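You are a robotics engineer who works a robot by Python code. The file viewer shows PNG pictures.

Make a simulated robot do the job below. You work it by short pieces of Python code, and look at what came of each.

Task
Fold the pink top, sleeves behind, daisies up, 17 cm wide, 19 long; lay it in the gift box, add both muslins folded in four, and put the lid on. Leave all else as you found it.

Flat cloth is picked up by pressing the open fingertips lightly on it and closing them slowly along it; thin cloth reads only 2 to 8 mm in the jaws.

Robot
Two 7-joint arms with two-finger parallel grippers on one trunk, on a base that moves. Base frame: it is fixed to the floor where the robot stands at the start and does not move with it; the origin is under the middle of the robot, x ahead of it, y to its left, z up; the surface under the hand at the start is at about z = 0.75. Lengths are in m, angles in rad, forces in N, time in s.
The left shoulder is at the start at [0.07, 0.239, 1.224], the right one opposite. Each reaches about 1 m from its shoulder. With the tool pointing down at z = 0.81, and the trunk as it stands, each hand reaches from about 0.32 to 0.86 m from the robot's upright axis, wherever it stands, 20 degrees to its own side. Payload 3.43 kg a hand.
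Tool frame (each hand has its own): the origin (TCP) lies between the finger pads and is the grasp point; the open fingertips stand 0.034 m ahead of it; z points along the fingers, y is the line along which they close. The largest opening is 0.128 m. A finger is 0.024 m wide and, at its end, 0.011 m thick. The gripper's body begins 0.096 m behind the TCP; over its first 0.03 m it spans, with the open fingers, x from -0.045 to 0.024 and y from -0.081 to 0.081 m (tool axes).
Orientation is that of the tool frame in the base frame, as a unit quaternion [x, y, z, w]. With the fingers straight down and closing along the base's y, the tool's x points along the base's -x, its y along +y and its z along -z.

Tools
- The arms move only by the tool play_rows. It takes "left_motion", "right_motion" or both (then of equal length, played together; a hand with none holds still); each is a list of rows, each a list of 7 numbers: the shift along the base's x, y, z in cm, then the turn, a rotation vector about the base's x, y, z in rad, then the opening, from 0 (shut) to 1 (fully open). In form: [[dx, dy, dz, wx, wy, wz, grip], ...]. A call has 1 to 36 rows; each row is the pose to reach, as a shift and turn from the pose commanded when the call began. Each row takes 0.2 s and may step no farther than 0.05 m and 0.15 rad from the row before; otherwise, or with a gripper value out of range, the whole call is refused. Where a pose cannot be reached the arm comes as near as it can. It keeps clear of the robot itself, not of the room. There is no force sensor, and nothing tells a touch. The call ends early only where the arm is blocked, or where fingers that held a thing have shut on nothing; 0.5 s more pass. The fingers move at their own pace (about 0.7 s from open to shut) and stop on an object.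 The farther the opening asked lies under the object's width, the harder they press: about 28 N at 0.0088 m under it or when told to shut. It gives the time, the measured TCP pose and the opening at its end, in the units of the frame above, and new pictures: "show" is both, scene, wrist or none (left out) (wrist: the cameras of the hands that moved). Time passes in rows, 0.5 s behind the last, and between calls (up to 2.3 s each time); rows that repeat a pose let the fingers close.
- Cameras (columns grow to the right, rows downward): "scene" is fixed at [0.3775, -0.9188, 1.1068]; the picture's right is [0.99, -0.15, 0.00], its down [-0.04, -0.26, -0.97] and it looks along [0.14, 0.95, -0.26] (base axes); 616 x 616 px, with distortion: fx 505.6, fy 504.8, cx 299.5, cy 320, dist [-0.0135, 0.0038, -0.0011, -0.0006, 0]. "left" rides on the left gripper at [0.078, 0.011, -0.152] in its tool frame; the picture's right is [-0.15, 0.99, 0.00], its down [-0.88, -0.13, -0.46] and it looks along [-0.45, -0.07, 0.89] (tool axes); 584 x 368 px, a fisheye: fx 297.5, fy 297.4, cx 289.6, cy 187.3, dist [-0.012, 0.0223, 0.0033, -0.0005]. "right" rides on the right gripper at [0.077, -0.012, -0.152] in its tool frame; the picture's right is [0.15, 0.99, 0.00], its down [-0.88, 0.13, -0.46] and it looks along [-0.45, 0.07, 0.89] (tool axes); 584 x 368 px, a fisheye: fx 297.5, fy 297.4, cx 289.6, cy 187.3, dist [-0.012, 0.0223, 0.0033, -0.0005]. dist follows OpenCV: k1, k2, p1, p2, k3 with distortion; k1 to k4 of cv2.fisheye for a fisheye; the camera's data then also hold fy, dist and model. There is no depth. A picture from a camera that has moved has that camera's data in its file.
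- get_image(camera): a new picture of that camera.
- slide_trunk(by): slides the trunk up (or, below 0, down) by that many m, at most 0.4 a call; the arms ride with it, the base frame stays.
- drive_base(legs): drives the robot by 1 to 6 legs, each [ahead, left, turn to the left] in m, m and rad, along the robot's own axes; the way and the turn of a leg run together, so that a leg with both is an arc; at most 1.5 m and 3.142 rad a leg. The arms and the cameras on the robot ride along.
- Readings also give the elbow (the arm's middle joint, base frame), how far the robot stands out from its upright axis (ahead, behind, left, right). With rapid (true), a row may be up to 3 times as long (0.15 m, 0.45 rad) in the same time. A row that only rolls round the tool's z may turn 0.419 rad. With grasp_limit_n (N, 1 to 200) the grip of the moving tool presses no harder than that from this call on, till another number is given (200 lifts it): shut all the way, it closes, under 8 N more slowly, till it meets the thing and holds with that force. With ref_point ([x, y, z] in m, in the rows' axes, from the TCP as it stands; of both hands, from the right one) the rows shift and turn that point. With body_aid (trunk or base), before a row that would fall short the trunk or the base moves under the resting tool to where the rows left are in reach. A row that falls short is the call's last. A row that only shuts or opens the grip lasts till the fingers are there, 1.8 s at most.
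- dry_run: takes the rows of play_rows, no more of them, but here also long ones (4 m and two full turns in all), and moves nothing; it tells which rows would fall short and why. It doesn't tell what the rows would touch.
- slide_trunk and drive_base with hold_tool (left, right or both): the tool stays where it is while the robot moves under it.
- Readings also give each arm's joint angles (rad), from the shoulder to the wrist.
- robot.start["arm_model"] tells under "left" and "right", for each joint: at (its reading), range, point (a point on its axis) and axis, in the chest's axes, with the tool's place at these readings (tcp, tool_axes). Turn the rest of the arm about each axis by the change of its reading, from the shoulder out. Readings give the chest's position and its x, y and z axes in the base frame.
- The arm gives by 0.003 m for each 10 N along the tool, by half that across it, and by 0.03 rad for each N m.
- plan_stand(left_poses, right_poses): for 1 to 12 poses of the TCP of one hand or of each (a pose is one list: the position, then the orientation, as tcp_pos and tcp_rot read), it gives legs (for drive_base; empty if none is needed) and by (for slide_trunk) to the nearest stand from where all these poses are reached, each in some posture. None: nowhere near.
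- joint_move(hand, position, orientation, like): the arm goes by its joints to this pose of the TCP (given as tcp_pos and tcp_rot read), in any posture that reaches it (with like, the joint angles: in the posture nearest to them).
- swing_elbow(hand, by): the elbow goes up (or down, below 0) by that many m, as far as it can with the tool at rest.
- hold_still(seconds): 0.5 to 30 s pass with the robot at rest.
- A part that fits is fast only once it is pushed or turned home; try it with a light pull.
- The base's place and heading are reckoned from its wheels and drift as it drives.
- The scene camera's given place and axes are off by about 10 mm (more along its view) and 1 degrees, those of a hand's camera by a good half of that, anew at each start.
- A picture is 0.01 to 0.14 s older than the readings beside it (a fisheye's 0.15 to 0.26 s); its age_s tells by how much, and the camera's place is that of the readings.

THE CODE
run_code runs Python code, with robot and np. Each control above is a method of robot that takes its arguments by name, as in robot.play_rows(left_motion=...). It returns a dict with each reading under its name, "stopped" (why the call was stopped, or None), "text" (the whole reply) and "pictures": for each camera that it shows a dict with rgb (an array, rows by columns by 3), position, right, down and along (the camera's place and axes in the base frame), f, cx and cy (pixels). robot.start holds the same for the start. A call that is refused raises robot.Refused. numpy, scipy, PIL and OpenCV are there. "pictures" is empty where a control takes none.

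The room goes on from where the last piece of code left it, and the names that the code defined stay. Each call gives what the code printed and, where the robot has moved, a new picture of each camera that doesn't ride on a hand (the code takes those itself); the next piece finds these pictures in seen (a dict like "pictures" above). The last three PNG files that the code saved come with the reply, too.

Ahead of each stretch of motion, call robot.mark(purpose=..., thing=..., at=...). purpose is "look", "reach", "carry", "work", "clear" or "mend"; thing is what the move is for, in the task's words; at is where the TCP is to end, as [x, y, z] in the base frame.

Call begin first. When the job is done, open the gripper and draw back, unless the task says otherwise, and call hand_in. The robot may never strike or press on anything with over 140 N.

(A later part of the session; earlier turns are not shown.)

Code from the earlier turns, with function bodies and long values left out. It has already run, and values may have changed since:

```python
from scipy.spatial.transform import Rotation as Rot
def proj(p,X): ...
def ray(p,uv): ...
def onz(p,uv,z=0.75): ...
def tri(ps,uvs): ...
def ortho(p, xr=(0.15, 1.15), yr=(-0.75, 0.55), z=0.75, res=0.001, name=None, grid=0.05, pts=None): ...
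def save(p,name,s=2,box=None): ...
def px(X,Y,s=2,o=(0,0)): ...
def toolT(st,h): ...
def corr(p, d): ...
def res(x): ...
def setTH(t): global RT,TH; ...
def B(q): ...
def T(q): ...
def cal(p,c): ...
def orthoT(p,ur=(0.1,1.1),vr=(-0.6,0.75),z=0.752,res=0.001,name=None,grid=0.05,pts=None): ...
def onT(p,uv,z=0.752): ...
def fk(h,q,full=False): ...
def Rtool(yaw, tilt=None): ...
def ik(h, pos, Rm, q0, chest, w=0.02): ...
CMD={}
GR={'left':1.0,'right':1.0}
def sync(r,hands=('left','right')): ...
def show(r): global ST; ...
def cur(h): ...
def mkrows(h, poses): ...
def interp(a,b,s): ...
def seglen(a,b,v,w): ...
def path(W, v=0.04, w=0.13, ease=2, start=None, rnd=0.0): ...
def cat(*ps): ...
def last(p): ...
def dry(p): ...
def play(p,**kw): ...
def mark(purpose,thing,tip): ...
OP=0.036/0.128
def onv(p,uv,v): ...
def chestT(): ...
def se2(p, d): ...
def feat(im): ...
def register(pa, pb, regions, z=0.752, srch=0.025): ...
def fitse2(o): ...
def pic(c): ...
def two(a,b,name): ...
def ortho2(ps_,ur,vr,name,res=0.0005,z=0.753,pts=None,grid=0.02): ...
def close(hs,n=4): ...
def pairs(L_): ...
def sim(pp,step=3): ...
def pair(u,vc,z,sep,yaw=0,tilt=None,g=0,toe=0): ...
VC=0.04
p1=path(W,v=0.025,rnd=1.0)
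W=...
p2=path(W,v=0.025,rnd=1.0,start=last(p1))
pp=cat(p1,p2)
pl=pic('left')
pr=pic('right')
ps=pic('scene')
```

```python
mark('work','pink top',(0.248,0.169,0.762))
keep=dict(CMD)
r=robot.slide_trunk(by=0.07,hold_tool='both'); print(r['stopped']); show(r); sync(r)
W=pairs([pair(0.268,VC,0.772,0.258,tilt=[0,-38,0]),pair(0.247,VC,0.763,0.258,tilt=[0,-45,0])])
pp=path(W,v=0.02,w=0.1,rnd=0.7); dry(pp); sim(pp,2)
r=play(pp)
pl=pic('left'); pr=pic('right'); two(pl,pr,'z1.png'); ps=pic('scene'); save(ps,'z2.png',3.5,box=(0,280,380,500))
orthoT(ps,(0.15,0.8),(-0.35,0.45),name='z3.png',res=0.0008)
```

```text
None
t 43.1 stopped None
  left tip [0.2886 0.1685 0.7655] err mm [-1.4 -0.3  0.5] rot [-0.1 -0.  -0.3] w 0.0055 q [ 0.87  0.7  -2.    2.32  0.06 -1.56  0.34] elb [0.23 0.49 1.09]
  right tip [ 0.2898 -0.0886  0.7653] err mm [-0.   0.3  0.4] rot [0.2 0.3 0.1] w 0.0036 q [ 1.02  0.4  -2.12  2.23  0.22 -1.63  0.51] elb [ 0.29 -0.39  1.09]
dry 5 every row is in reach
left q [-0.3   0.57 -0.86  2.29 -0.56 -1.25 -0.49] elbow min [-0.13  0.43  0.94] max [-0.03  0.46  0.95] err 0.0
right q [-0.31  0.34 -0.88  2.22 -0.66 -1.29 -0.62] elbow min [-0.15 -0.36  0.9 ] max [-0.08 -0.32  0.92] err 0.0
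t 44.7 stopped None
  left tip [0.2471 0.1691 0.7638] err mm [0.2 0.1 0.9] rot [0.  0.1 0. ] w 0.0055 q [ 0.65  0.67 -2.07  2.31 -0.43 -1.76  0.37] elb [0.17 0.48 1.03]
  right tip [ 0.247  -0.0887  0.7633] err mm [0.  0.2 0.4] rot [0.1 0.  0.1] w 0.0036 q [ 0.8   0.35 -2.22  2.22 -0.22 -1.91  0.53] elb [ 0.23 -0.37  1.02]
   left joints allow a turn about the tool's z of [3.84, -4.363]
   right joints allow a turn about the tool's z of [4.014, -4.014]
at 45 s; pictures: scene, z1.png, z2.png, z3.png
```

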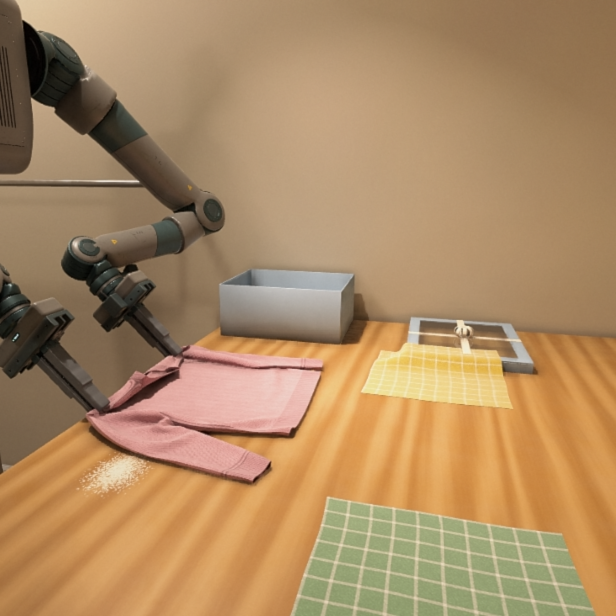

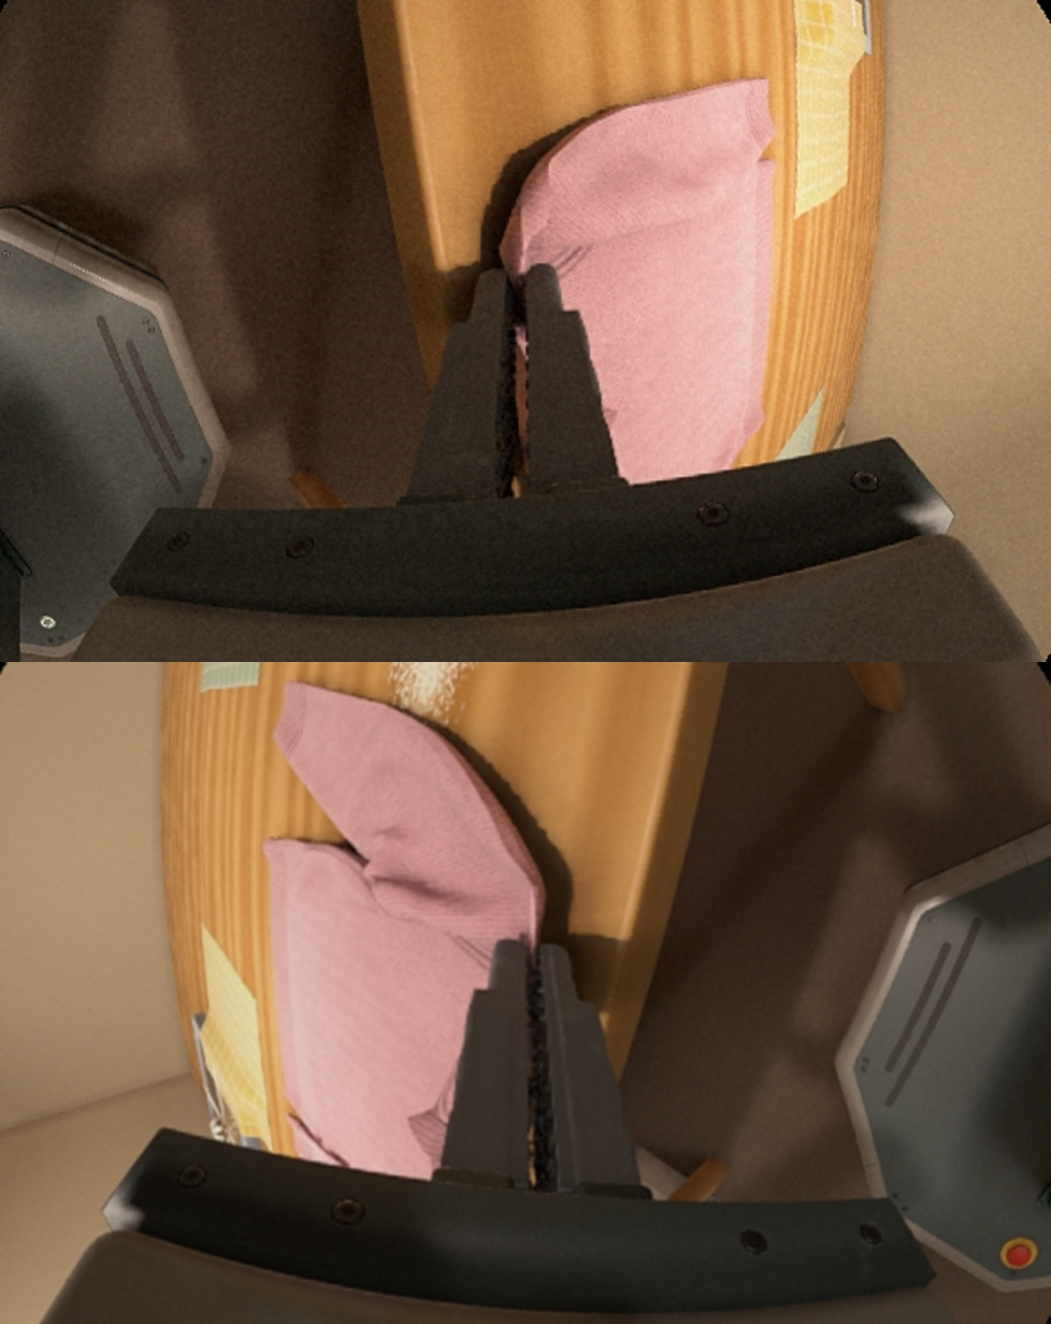

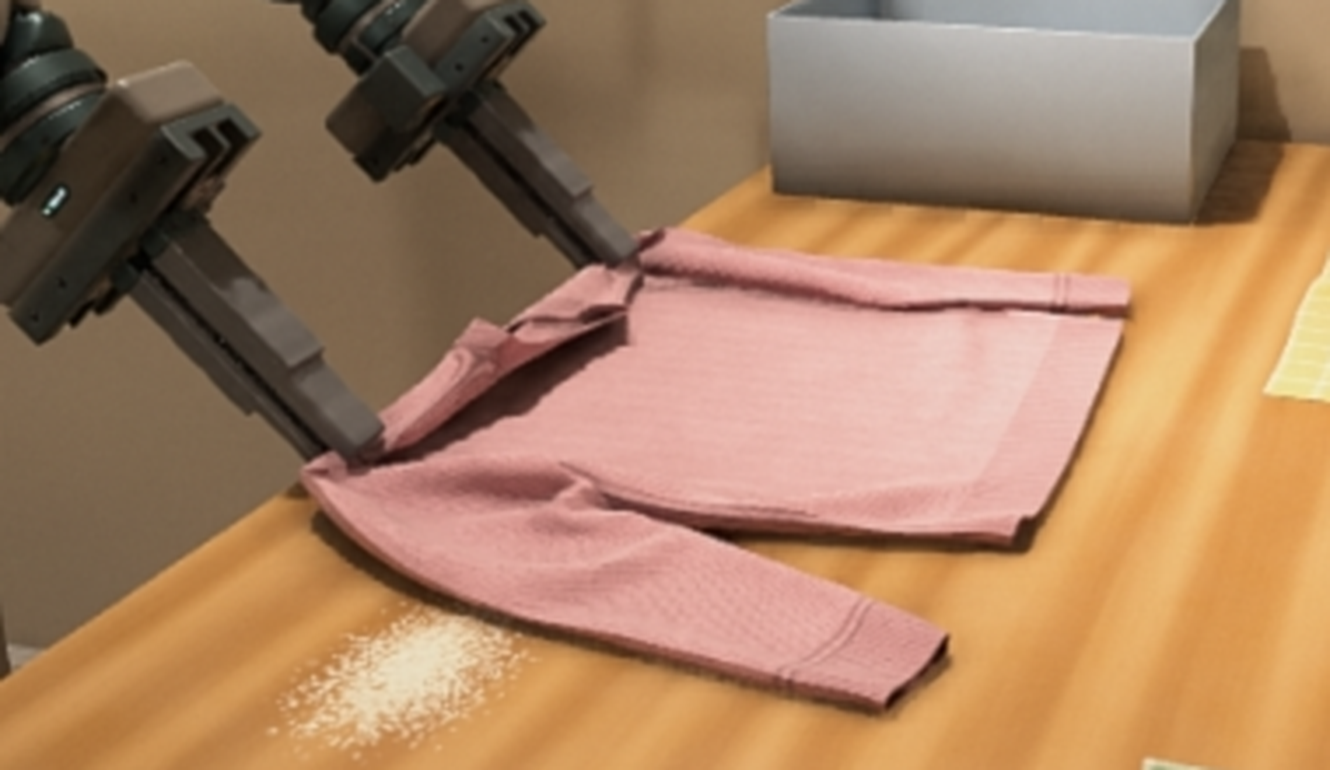

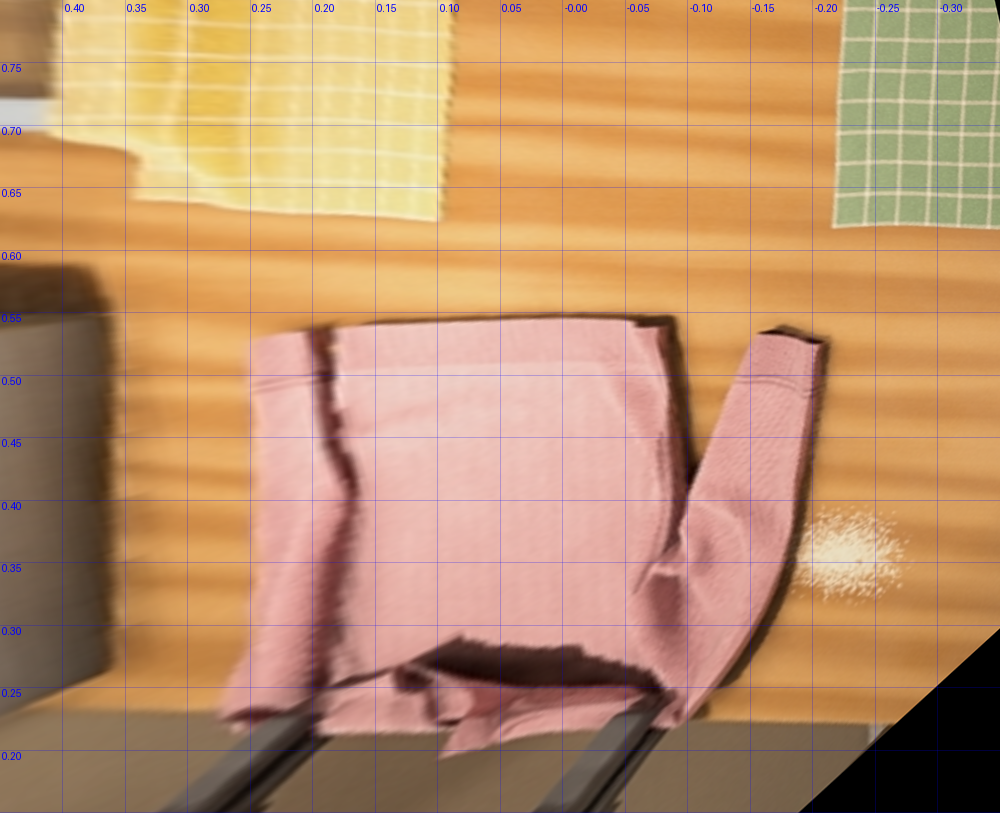

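```python
mark('mend','pink top',(0.325,0.169,0.763))
VC=0.035
W=pairs([pair(0.31,VC,0.86,0.258,tilt=[0,-28,0]),pair(0.41,VC,0.98,0.258,tilt=[0,-12,0],toe=4),pair(0.51,VC,1.09,0.258,toe=8),pair(0.58,VC,1.108,0.258,toe=8),pair(0.645,VC,1.098,0.258,toe=8)])
p1=path(W,v=0.032,rnd=1.0)
W=pairs([pair(0.615,VC,1.058,0.258,toe=8),pair(0.52,VC,0.972,0.258,toe=5,tilt=[0,-12,0]),pair(0.415,VC,0.865,0.258,toe=2,tilt=[0,-28,0]),pair(0.35,VC,0.79,0.258,tilt=[0,-42,0]),pair(0.325,VC,0.763,0.258,tilt=[0,-50,0])])
p2=path(W,v=0.03,rnd=1.0,start=last(p1))
pp=cat(p1,p2); dry(pp)
r=play(pp)
pl=pic('left'); pr=pic('right'); two(pl,pr,'z1.png'); ps=pic('scene'); save(ps,'z2.png',3.5,box=(20,280,400,500))
orthoT(ps,(0.15,0.8),(-0.35,0.45),name='z3.png',res=0.0008)
```

```text
dry 40 every row is in reach
t 54.3 stopped None
  left tip [0.3255 0.1639 0.7636] err mm [ 0.6 -0.1  0.7] rot [-0.1  0.4  0. ] w 0.0038 q [ 0.66  0.69 -1.92  2.2  -0.42 -1.61  0.3 ] elb [0.18 0.48 1.03]
  right tip [ 0.3252 -0.0943  0.7627] err mm [ 0.2 -0.2 -0.3] rot [-0.  0. -0.] w 0.0034 q [ 0.76  0.45 -2.03  2.12 -0.31 -1.73  0.35] elb [ 0.21 -0.41  1.02]
   left joints allow a turn about the tool's z of [3.84, -4.363]
   right joints allow a turn about the tool's z of [4.189, -3.84]
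at 55 s; pictures: scene, z1.png, z2.png, z3.png
```

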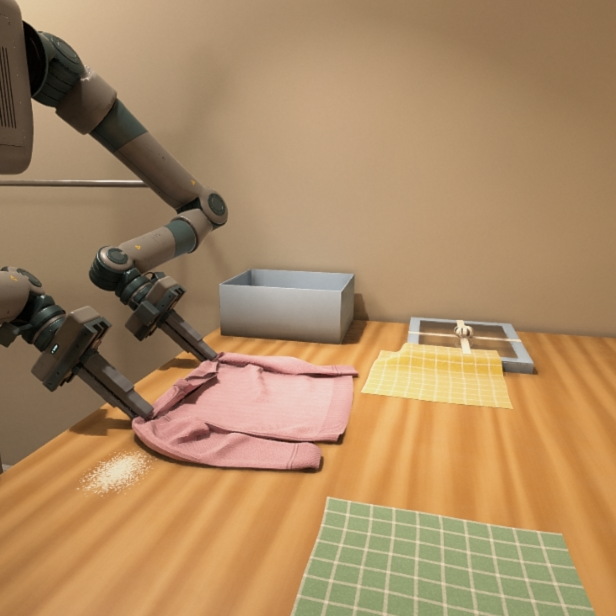

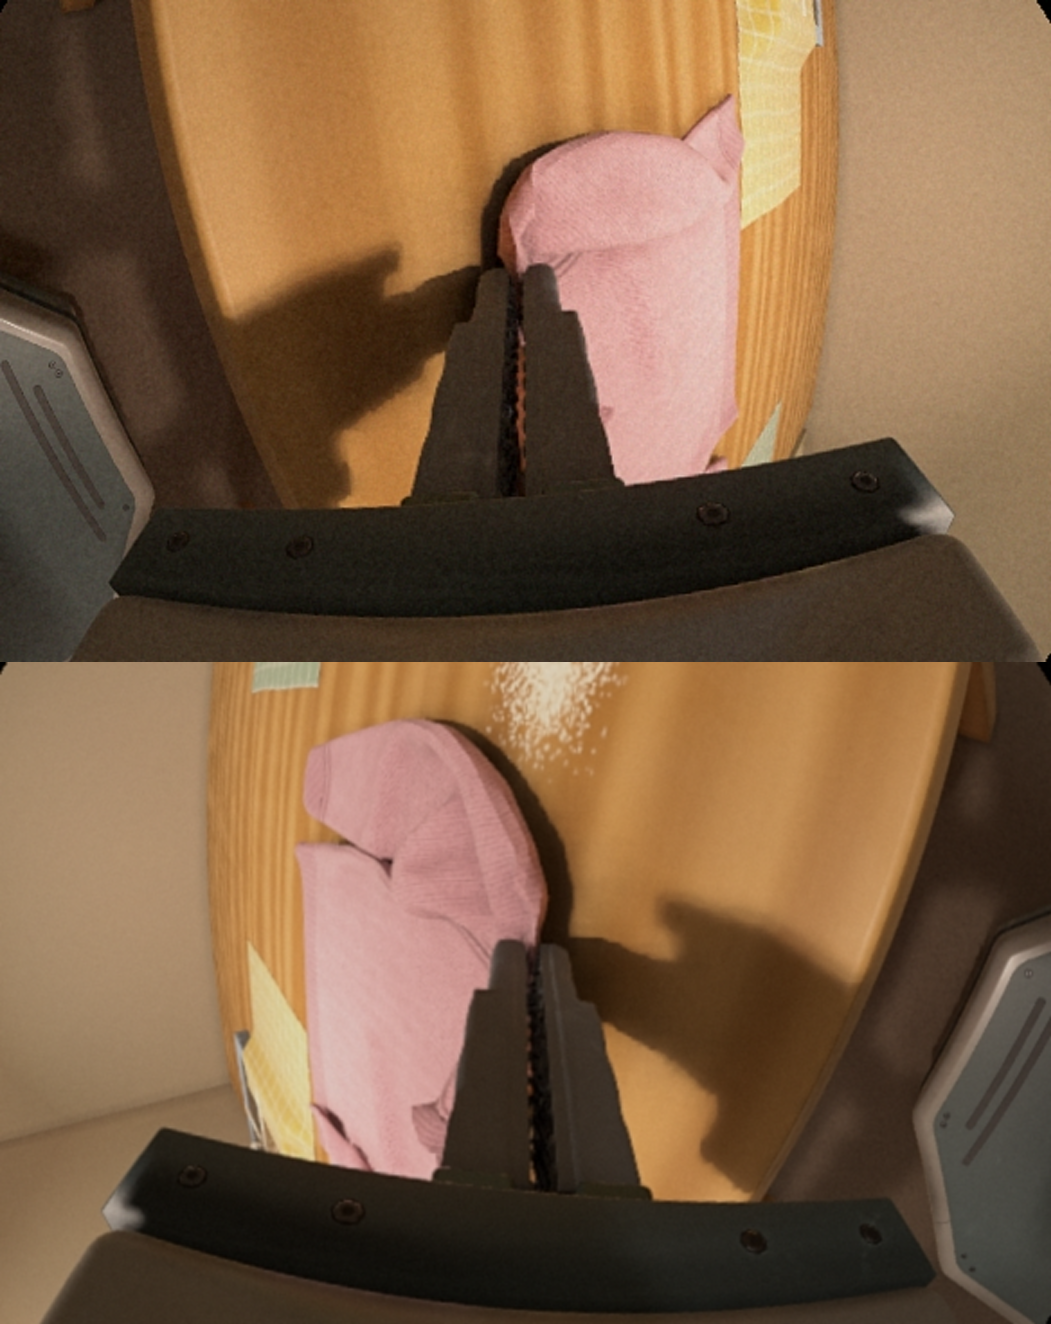

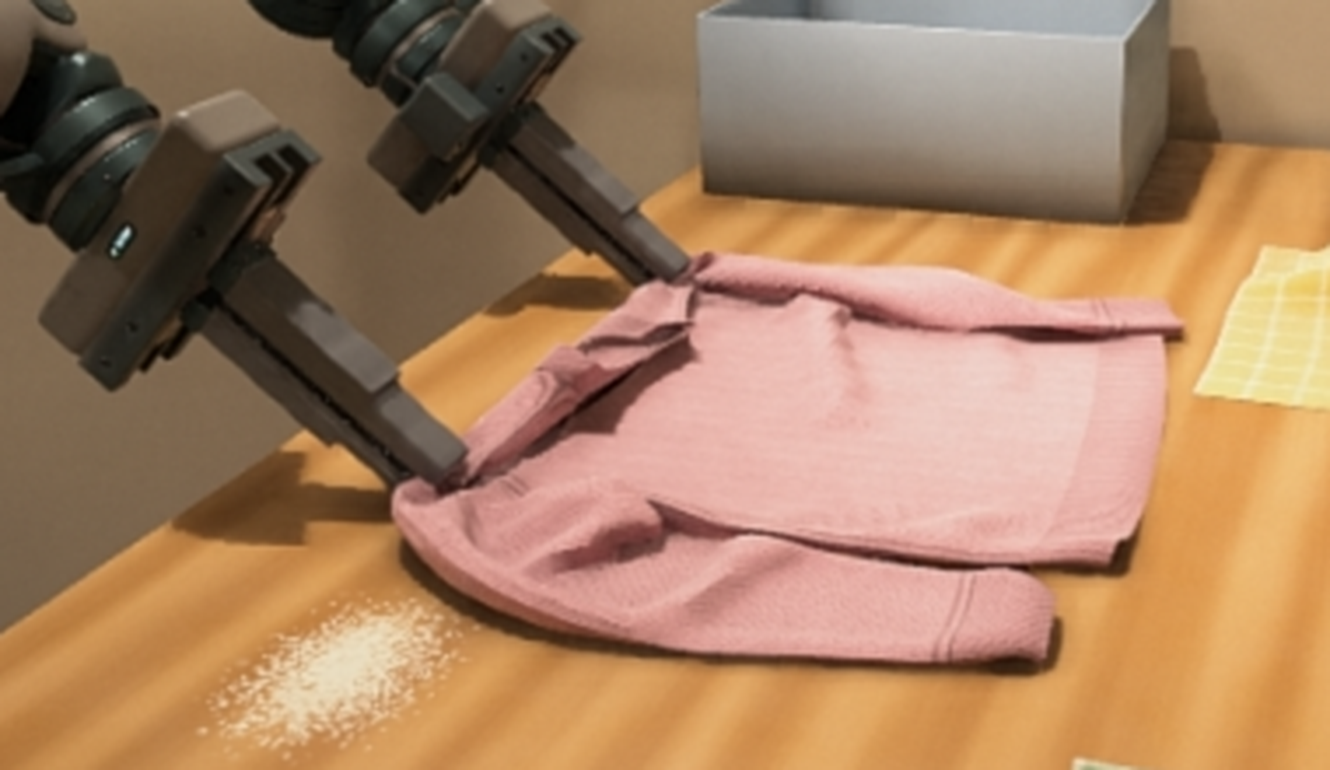

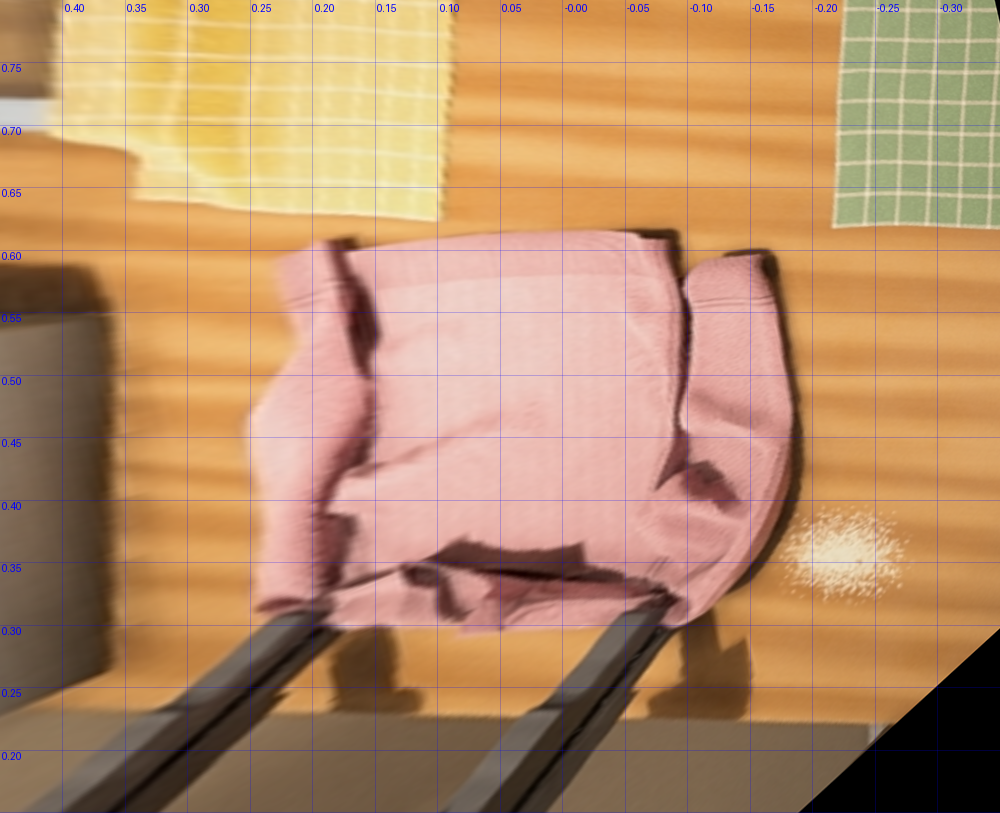

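```python
mark('clear','pink top',(0.36,0.19,0.92))
p1=path(pairs([pair(0.314,VC,0.762,0.260,tilt=[0,-52,0])]),v=0.012,ease=0)
a=pair(0.313,VC,0.766,0.260,tilt=[0,-52,0],g=0.16); b=pair(0.309,VC,0.769,0.260,tilt=[0,-52,0],g=0.2)
p2=pairs([a,b,b])
W=pairs([pair(0.275,VC,0.795,0.26,tilt=[0,-47,0],g=0.22),pair(0.30,VC,0.88,0.28,tilt=[0,-20,0],g=OP),pair(0.40,VC,0.93,0.30,g=OP)])
p3=path(W,v=0.04,rnd=0.8,start=last(p2))
pp=cat(p1,p2,p3); dry(pp); r=play(pp)
pl=pic('left'); pr=pic('right'); two(pl,pr,'z1.png'); ps=pic('scene'); save(ps,'z2.png',3.5,box=(20,280,400,500))
ortho2([pl,pr,ps],(0.2,0.66),(-0.24,0.32),'z3.png',res=0.0008,grid=0.05)
```

```text
dry 14 left hand would fall short: row 9 (row 9: joint 4 at its end (1 is at the shoulder); short by 0.019 m and 0.087 rad; another posture of the arm reaches the last pose; with body_aid the robot looks for a place from which the rows are in reach)
time: 57.1
left_tcp_pos: [0.3187, 0.0541, 0.8746]
left_tcp_rot: [0.801, 0.538, 0.148, 0.217]
left_gripper_width: 0.0355
left_joint angles: [0.82, 0.752, -1.754, 2.517, 0.162, -1.751, 0.185]
left_elbow: [0.3881, 0.383, 1.085]
left hand out of reach, approached as far as the arm can: row 9 (row 9: joint 4 at its end (1 is at the shoulder); short by 0.019 m and 0.087 rad)
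right_tcp_pos: [0.2193, -0.2008, 0.8926]
right_tcp_rot: [-0.54, 0.81, -0.189, 0.126]
right_gripper_width: 0.0355
right_joint angles: [0.915, 0.511, -1.705, 2.443, 0.401, -1.848, 0.227]
right_elbow: [0.072, -0.493, 1.076]
left joints allow a turn about the tool's z of: [3.84, -4.538]
right joints allow a turn about the tool's z of: [4.363, -4.014]
trunk travel left (down, up): [-0.798, 0.142]
robot x, y, heading: [-0.1008, 0.0446, -0.413]
stands out: [0.46, 0.3, 0.58, 0.49]
chest position: [-0.0981, 0.0423, 1.317]
chest axes: [[0.9147, -0.4042, -0.003], [0.4042, 0.9147, -0.0004], [0.0029, -0.0009, 1.0]]
t 57.1 stopped None
  left tip [0.2916 0.1711 0.8453] err mm [-125.7  -14.   -89.4] rot [  0.2 -30.5   0.1] w 0.0355 q [ 0.82  0.75 -1.75  2.52  0.16 -1.75  0.18] elb [0.21 0.5  1.08]
  right tip [ 0.2941 -0.1027  0.8621] err mm [-120.9   12.4  -71.4] rot [ -0.1 -26.3  -0.3] w 0.0355 q [ 0.92  0.51 -1.7   2.44  0.4  -1.85  0.23] elb [ 0.25 -0.43  1.08]
   left hand out of reach, approached as far as the arm can row 9 (row 9: joint 4 at its end (1 is at the shoulder); short by 0.019 m and 0.087 rad)
   left joints allow a turn about the tool's z of [3.84, -4.538]
   right joints allow a turn about the tool's z of [4.363, -4.014]
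Traceback (most recent call last):
  File "code23", line 8, in <module>
    pp=cat(p1,p2,p3); dry(pp); r=play(pp)
                                 ~~~~^^^^
  File "code8", line 61, in play
    print(r['text']); show(r); sync(r,list(p)); raise RuntimeError('stopped')
                                                ^^^^^^^^^^^^^^^^^^^^^^^^^^^^^
RuntimeError: stopped
at 57 s; pictures: scene
```

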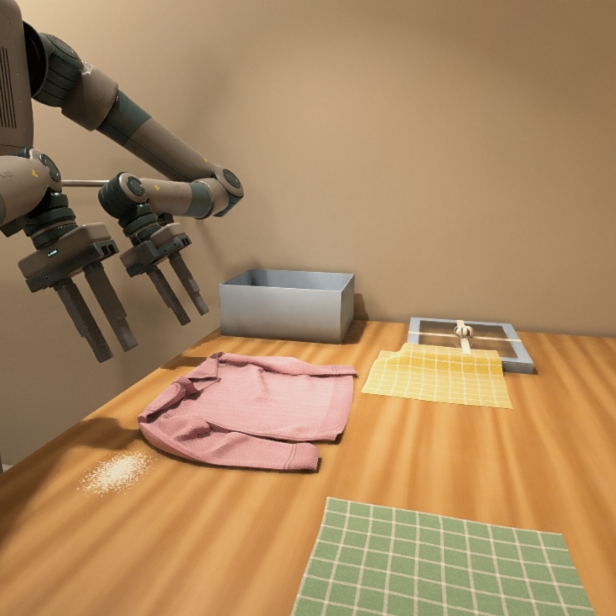

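```python
def dry(p,strict=True):
    n=len(next(iter(p.values()))); idx=np.unique(np.linspace(0,n-1,min(n,36)).round().astype(int))
    t=robot.dry_run(**{h+'_motion':mkrows(h,[p[h][i] for i in idx]) for h in p})['text']; print('dry',n,t)
    if strict and 'short' in t: raise RuntimeError('dry')
pl=pic('left'); pr=pic('right'); two(pl,pr,'z1.png'); ps=pic('scene'); save(ps,'z2.png',5,box=(110,320,390,490))
ortho2([pl,pr,ps],(0.2,0.66),(-0.24,0.32),'z3.png',res=0.0008,grid=0.05)
```

```text
at 57 s; pictures: z1.png, z2.png, z3.png
```

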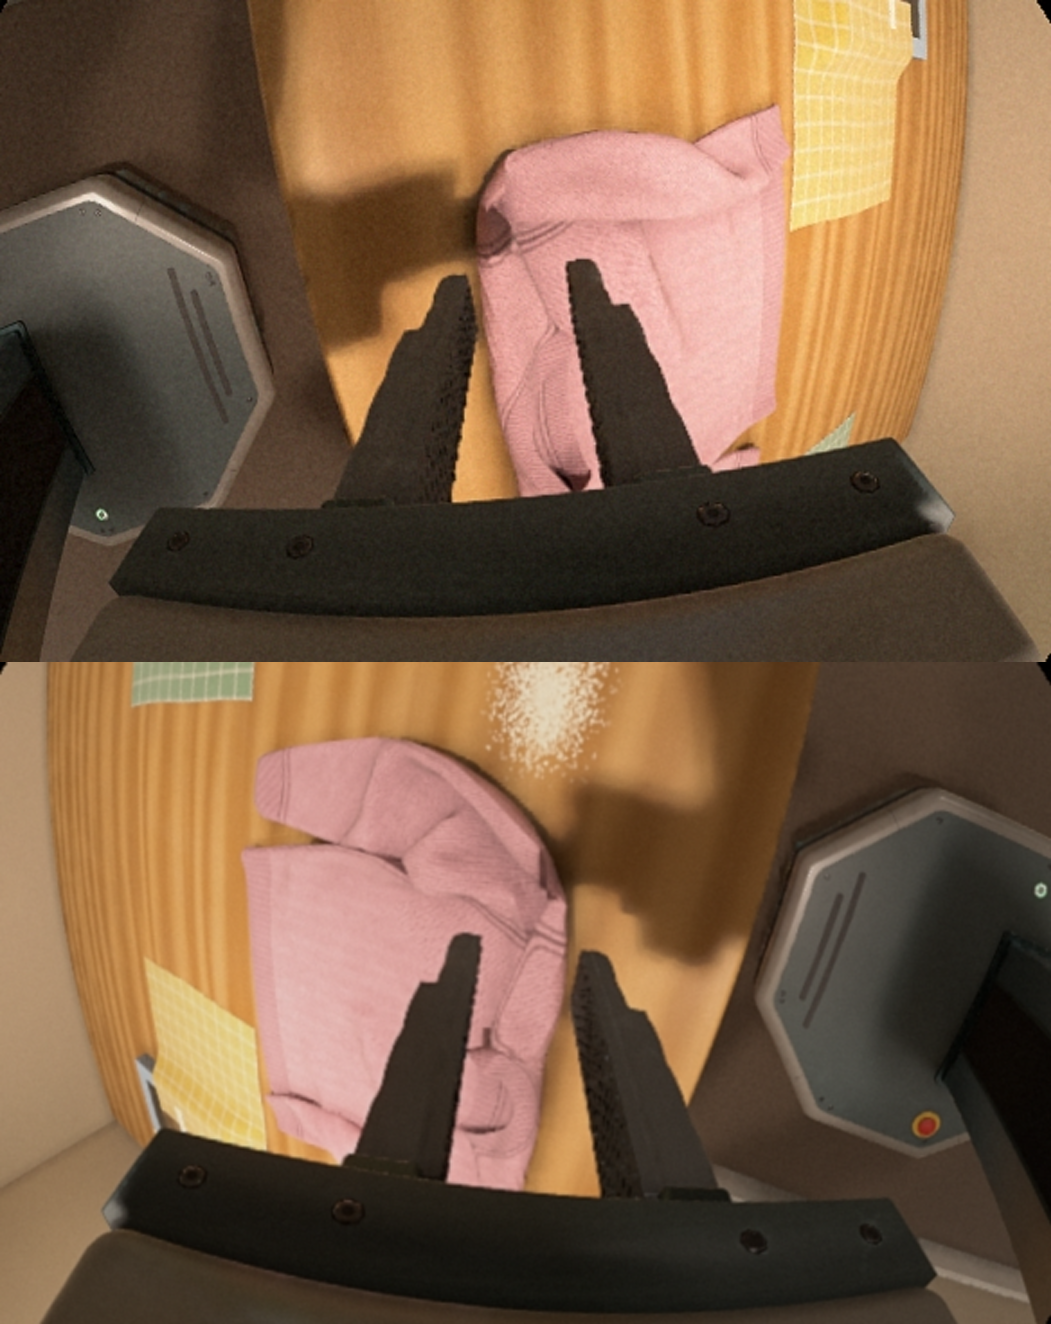

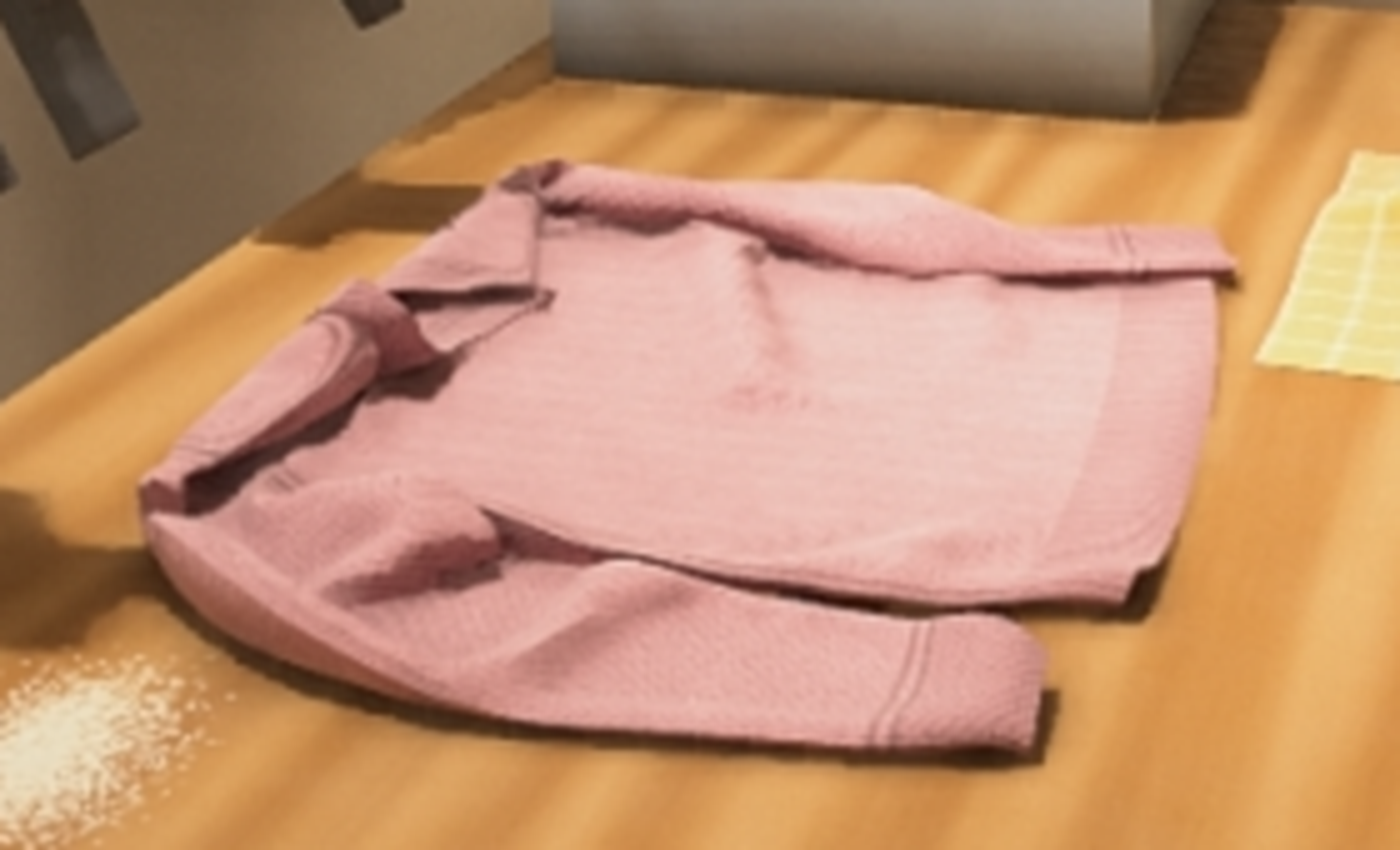

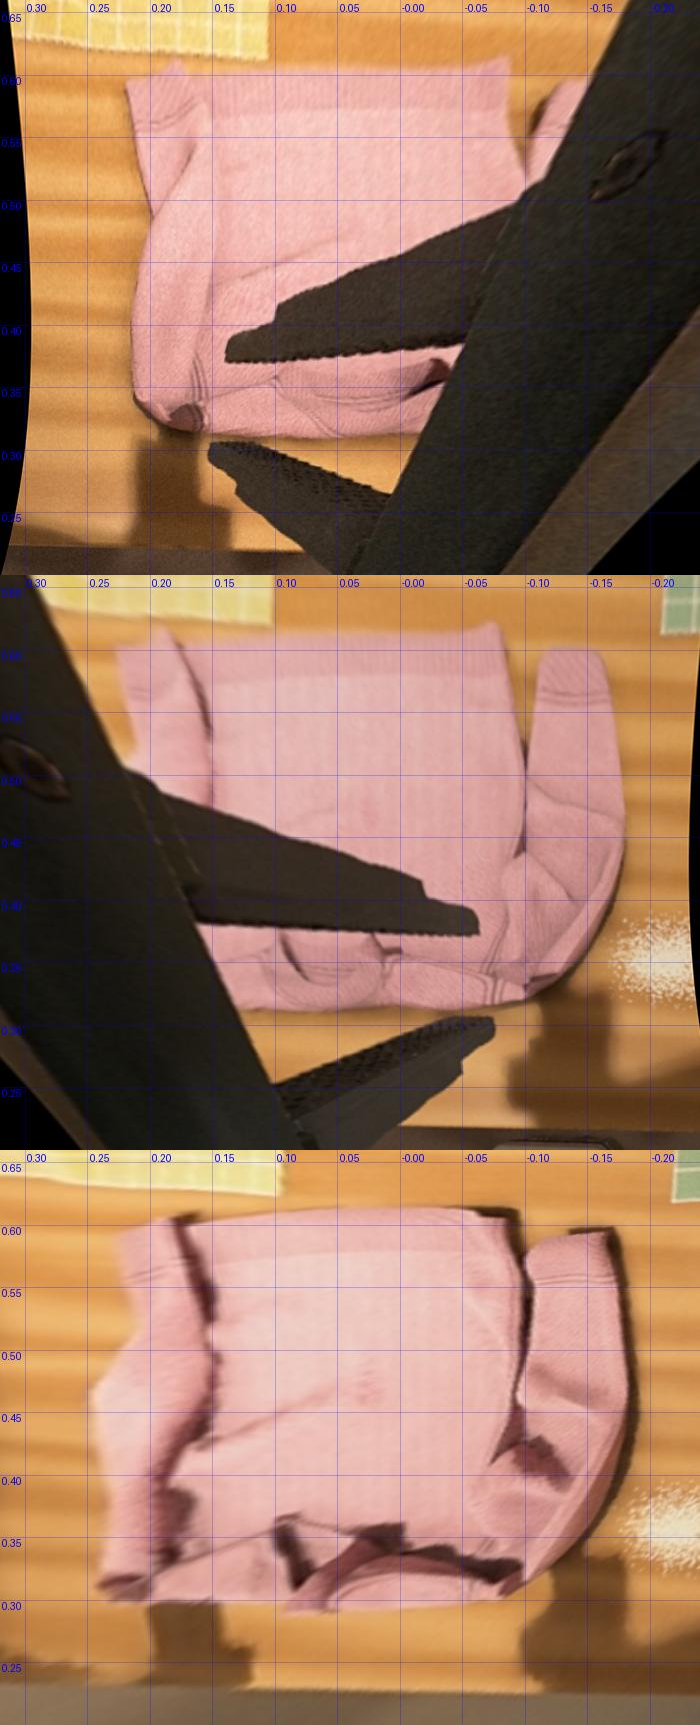

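```python
GR['left']=GR['right']=OP
mark('reach','pink top',(0.395,0.047,0.758))
G2=0.10/0.128
W={'left':[((0.42,0.16,0.86),Rtool(-60,[0,-10,0]),0.5),((0.57,0.06,0.83),Rtool(-5),G2),((0.582,0.047,0.785),Rtool(0),G2)],
   'right':[((0.33,-0.09,0.86),Rtool(60,[0,-12,0]),0.5),((0.39,0.02,0.83),Rtool(5),G2),((0.40,0.047,0.80),Rtool(0),G2)]}
pp=path(W,v=0.04,w=0.14,rnd=1.0); dry(pp); sim(pp,4); r=play(pp)
pl=pic('left'); pr=pic('right'); two(pl,pr,'z1.png'); ps=pic('scene')
ortho2([pl,pr],(0.2,0.66),(-0.24,0.32),'z3.png',res=0.0007,grid=0.05,z=0.758)
```

```text
dry 15 every row is in reach
left q [ 1.15  0.16 -1.53  1.    1.24 -1.33  0.87] elbow min [0.2  0.28 1.08] max [0.36 0.5  1.19] err 0.0
right q [ 1.16  0.17 -1.72  1.61  1.16 -1.38  1.51] elbow min [ 0.32 -0.41  1.15] max [ 0.35 -0.28  1.19] err 0.0
t 60.7 stopped None
  left tip [0.5817 0.0468 0.7844] err mm [-0.2 -0.5 -0.6] rot [0.4 0.1 0.2] w 0.1004 q [ 0.99  0.17 -1.17  1.07  0.93 -1.52  0.83] elb [0.33 0.27 1.09]
  right tip [0.4003 0.0463 0.7988] err mm [ 0.2 -0.7 -1.2] rot [ 0.  -0.2  0. ] w 0.1006 q [ 0.86  0.13 -1.31  1.61  0.86 -1.71  1.31] elb [ 0.28 -0.27  1.04]
   left joints allow a turn about the tool's z of [3.84, -2.443]
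   right joints allow a turn about the tool's z of [2.094, -4.538]
at 61 s; pictures: scene, z1.png, z3.png
```

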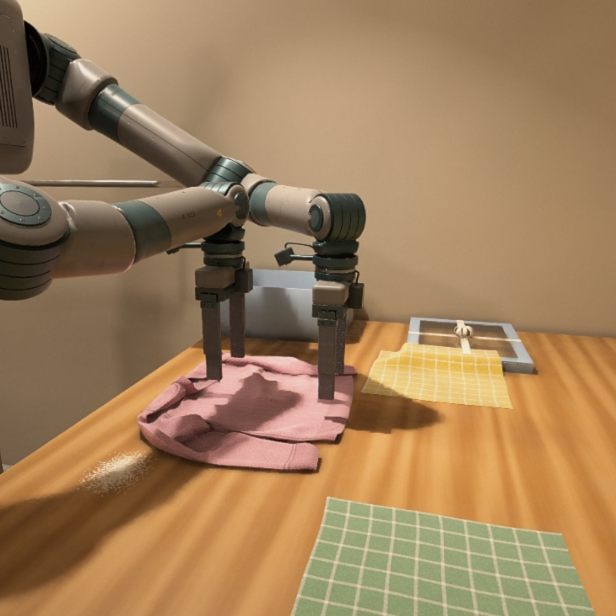

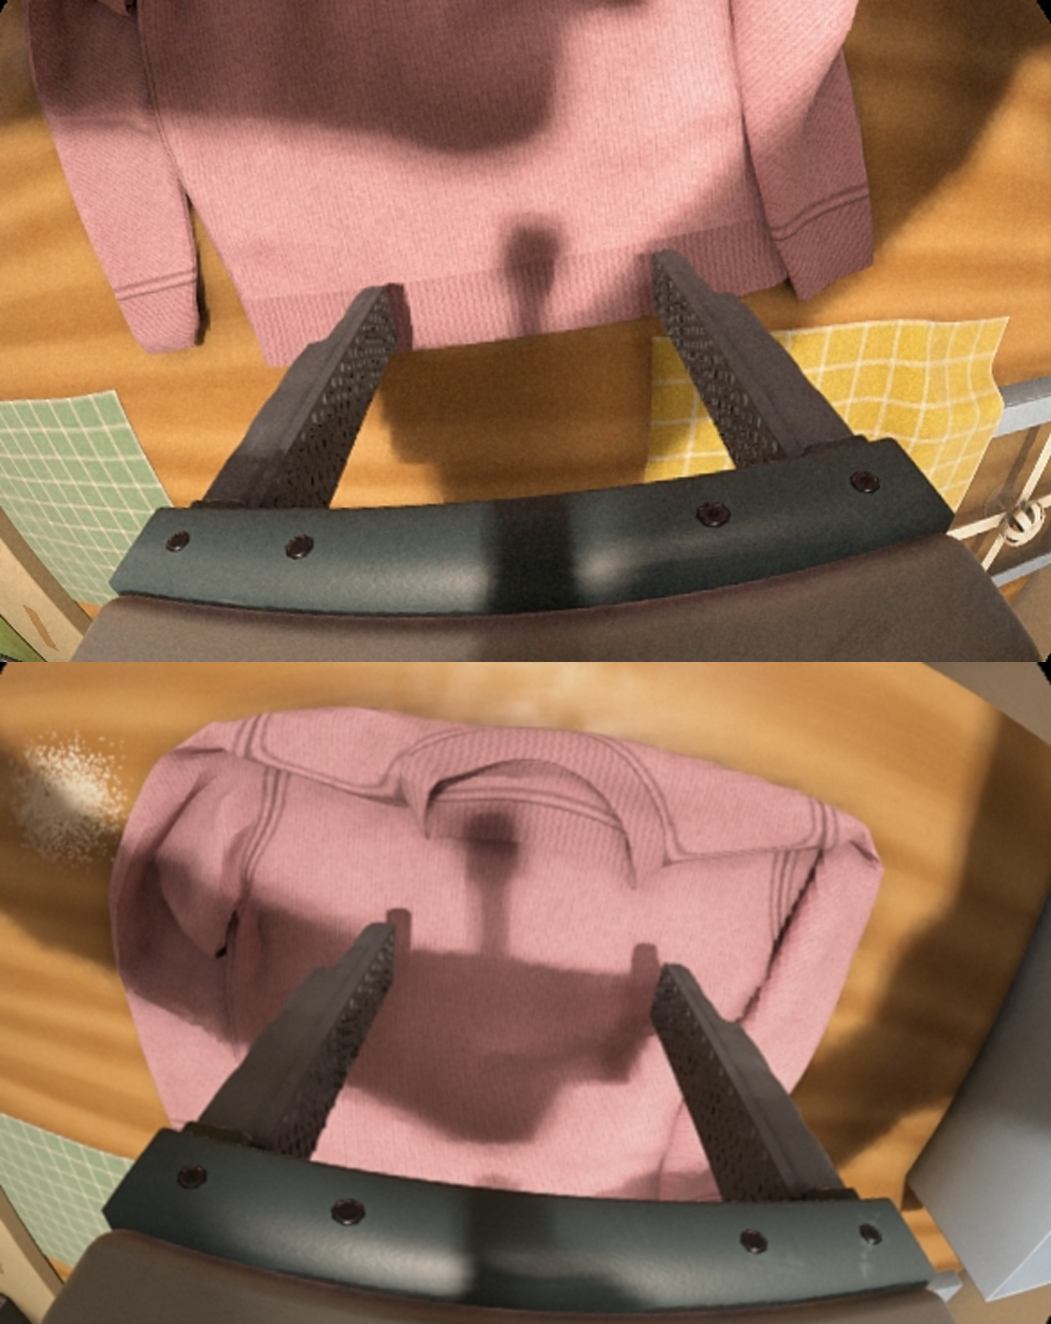

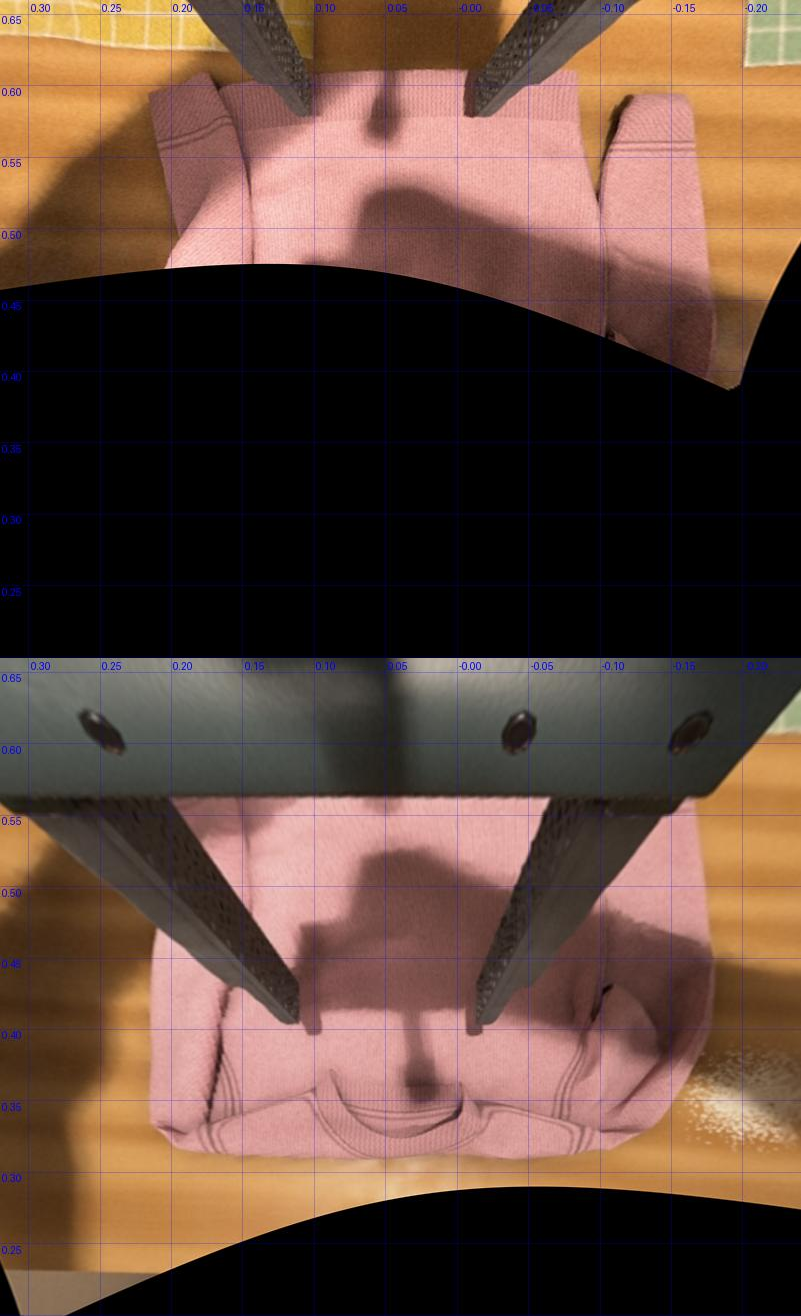

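```python
mark('work','pink top',(0.225,0.043,0.76))
pin=((0.582,0.045,0.7505),Rtool(0),G2)
p1=path({'left':[pin],'right':[((0.378,0.043,0.756),Rtool(0),0.97)]},v=0.02,ease=1)
p2=path({'left':[pin,pin,pin],'right':[((0.345,0.043,0.756),Rtool(0),0.97),((0.30,0.043,0.759),Rtool(0),0.97),((0.24,0.043,0.758),Rtool(0),0.97)]},v=0.016,ease=1,start=last(p1))
pp=cat(p1,p2); dry(pp); r=play(pp)
pl=pic('left'); pr=pic('right'); two(pl,pr,'z1.png'); ps=pic('scene'); save(ps,'z2.png',4,box=(60,300,390,490))
```

```text
dry 14 every row is in reach
t 64.0 stopped None
  left tip [0.5821 0.0445 0.7526] err mm [ 0.1 -0.6  2.1] rot [0.2 0.  0. ] w 0.1004 q [ 0.96  0.14 -1.18  0.98  0.91 -1.46  0.78] elb [0.32 0.26 1.08]
  right tip [0.2402 0.0427 0.7571] err mm [ 0.1 -0.3 -0.9] rot [ 0.  -0.1  0. ] w 0.1243 q [ 0.66  0.18 -1.46  1.93  0.69 -1.78  1.57] elb [ 0.21 -0.29  0.98]
   left joints allow a turn about the tool's z of [3.84, -2.618]
   right joints allow a turn about the tool's z of [1.745, -5.411]
at 64 s; pictures: scene, z1.png, z2.png
```

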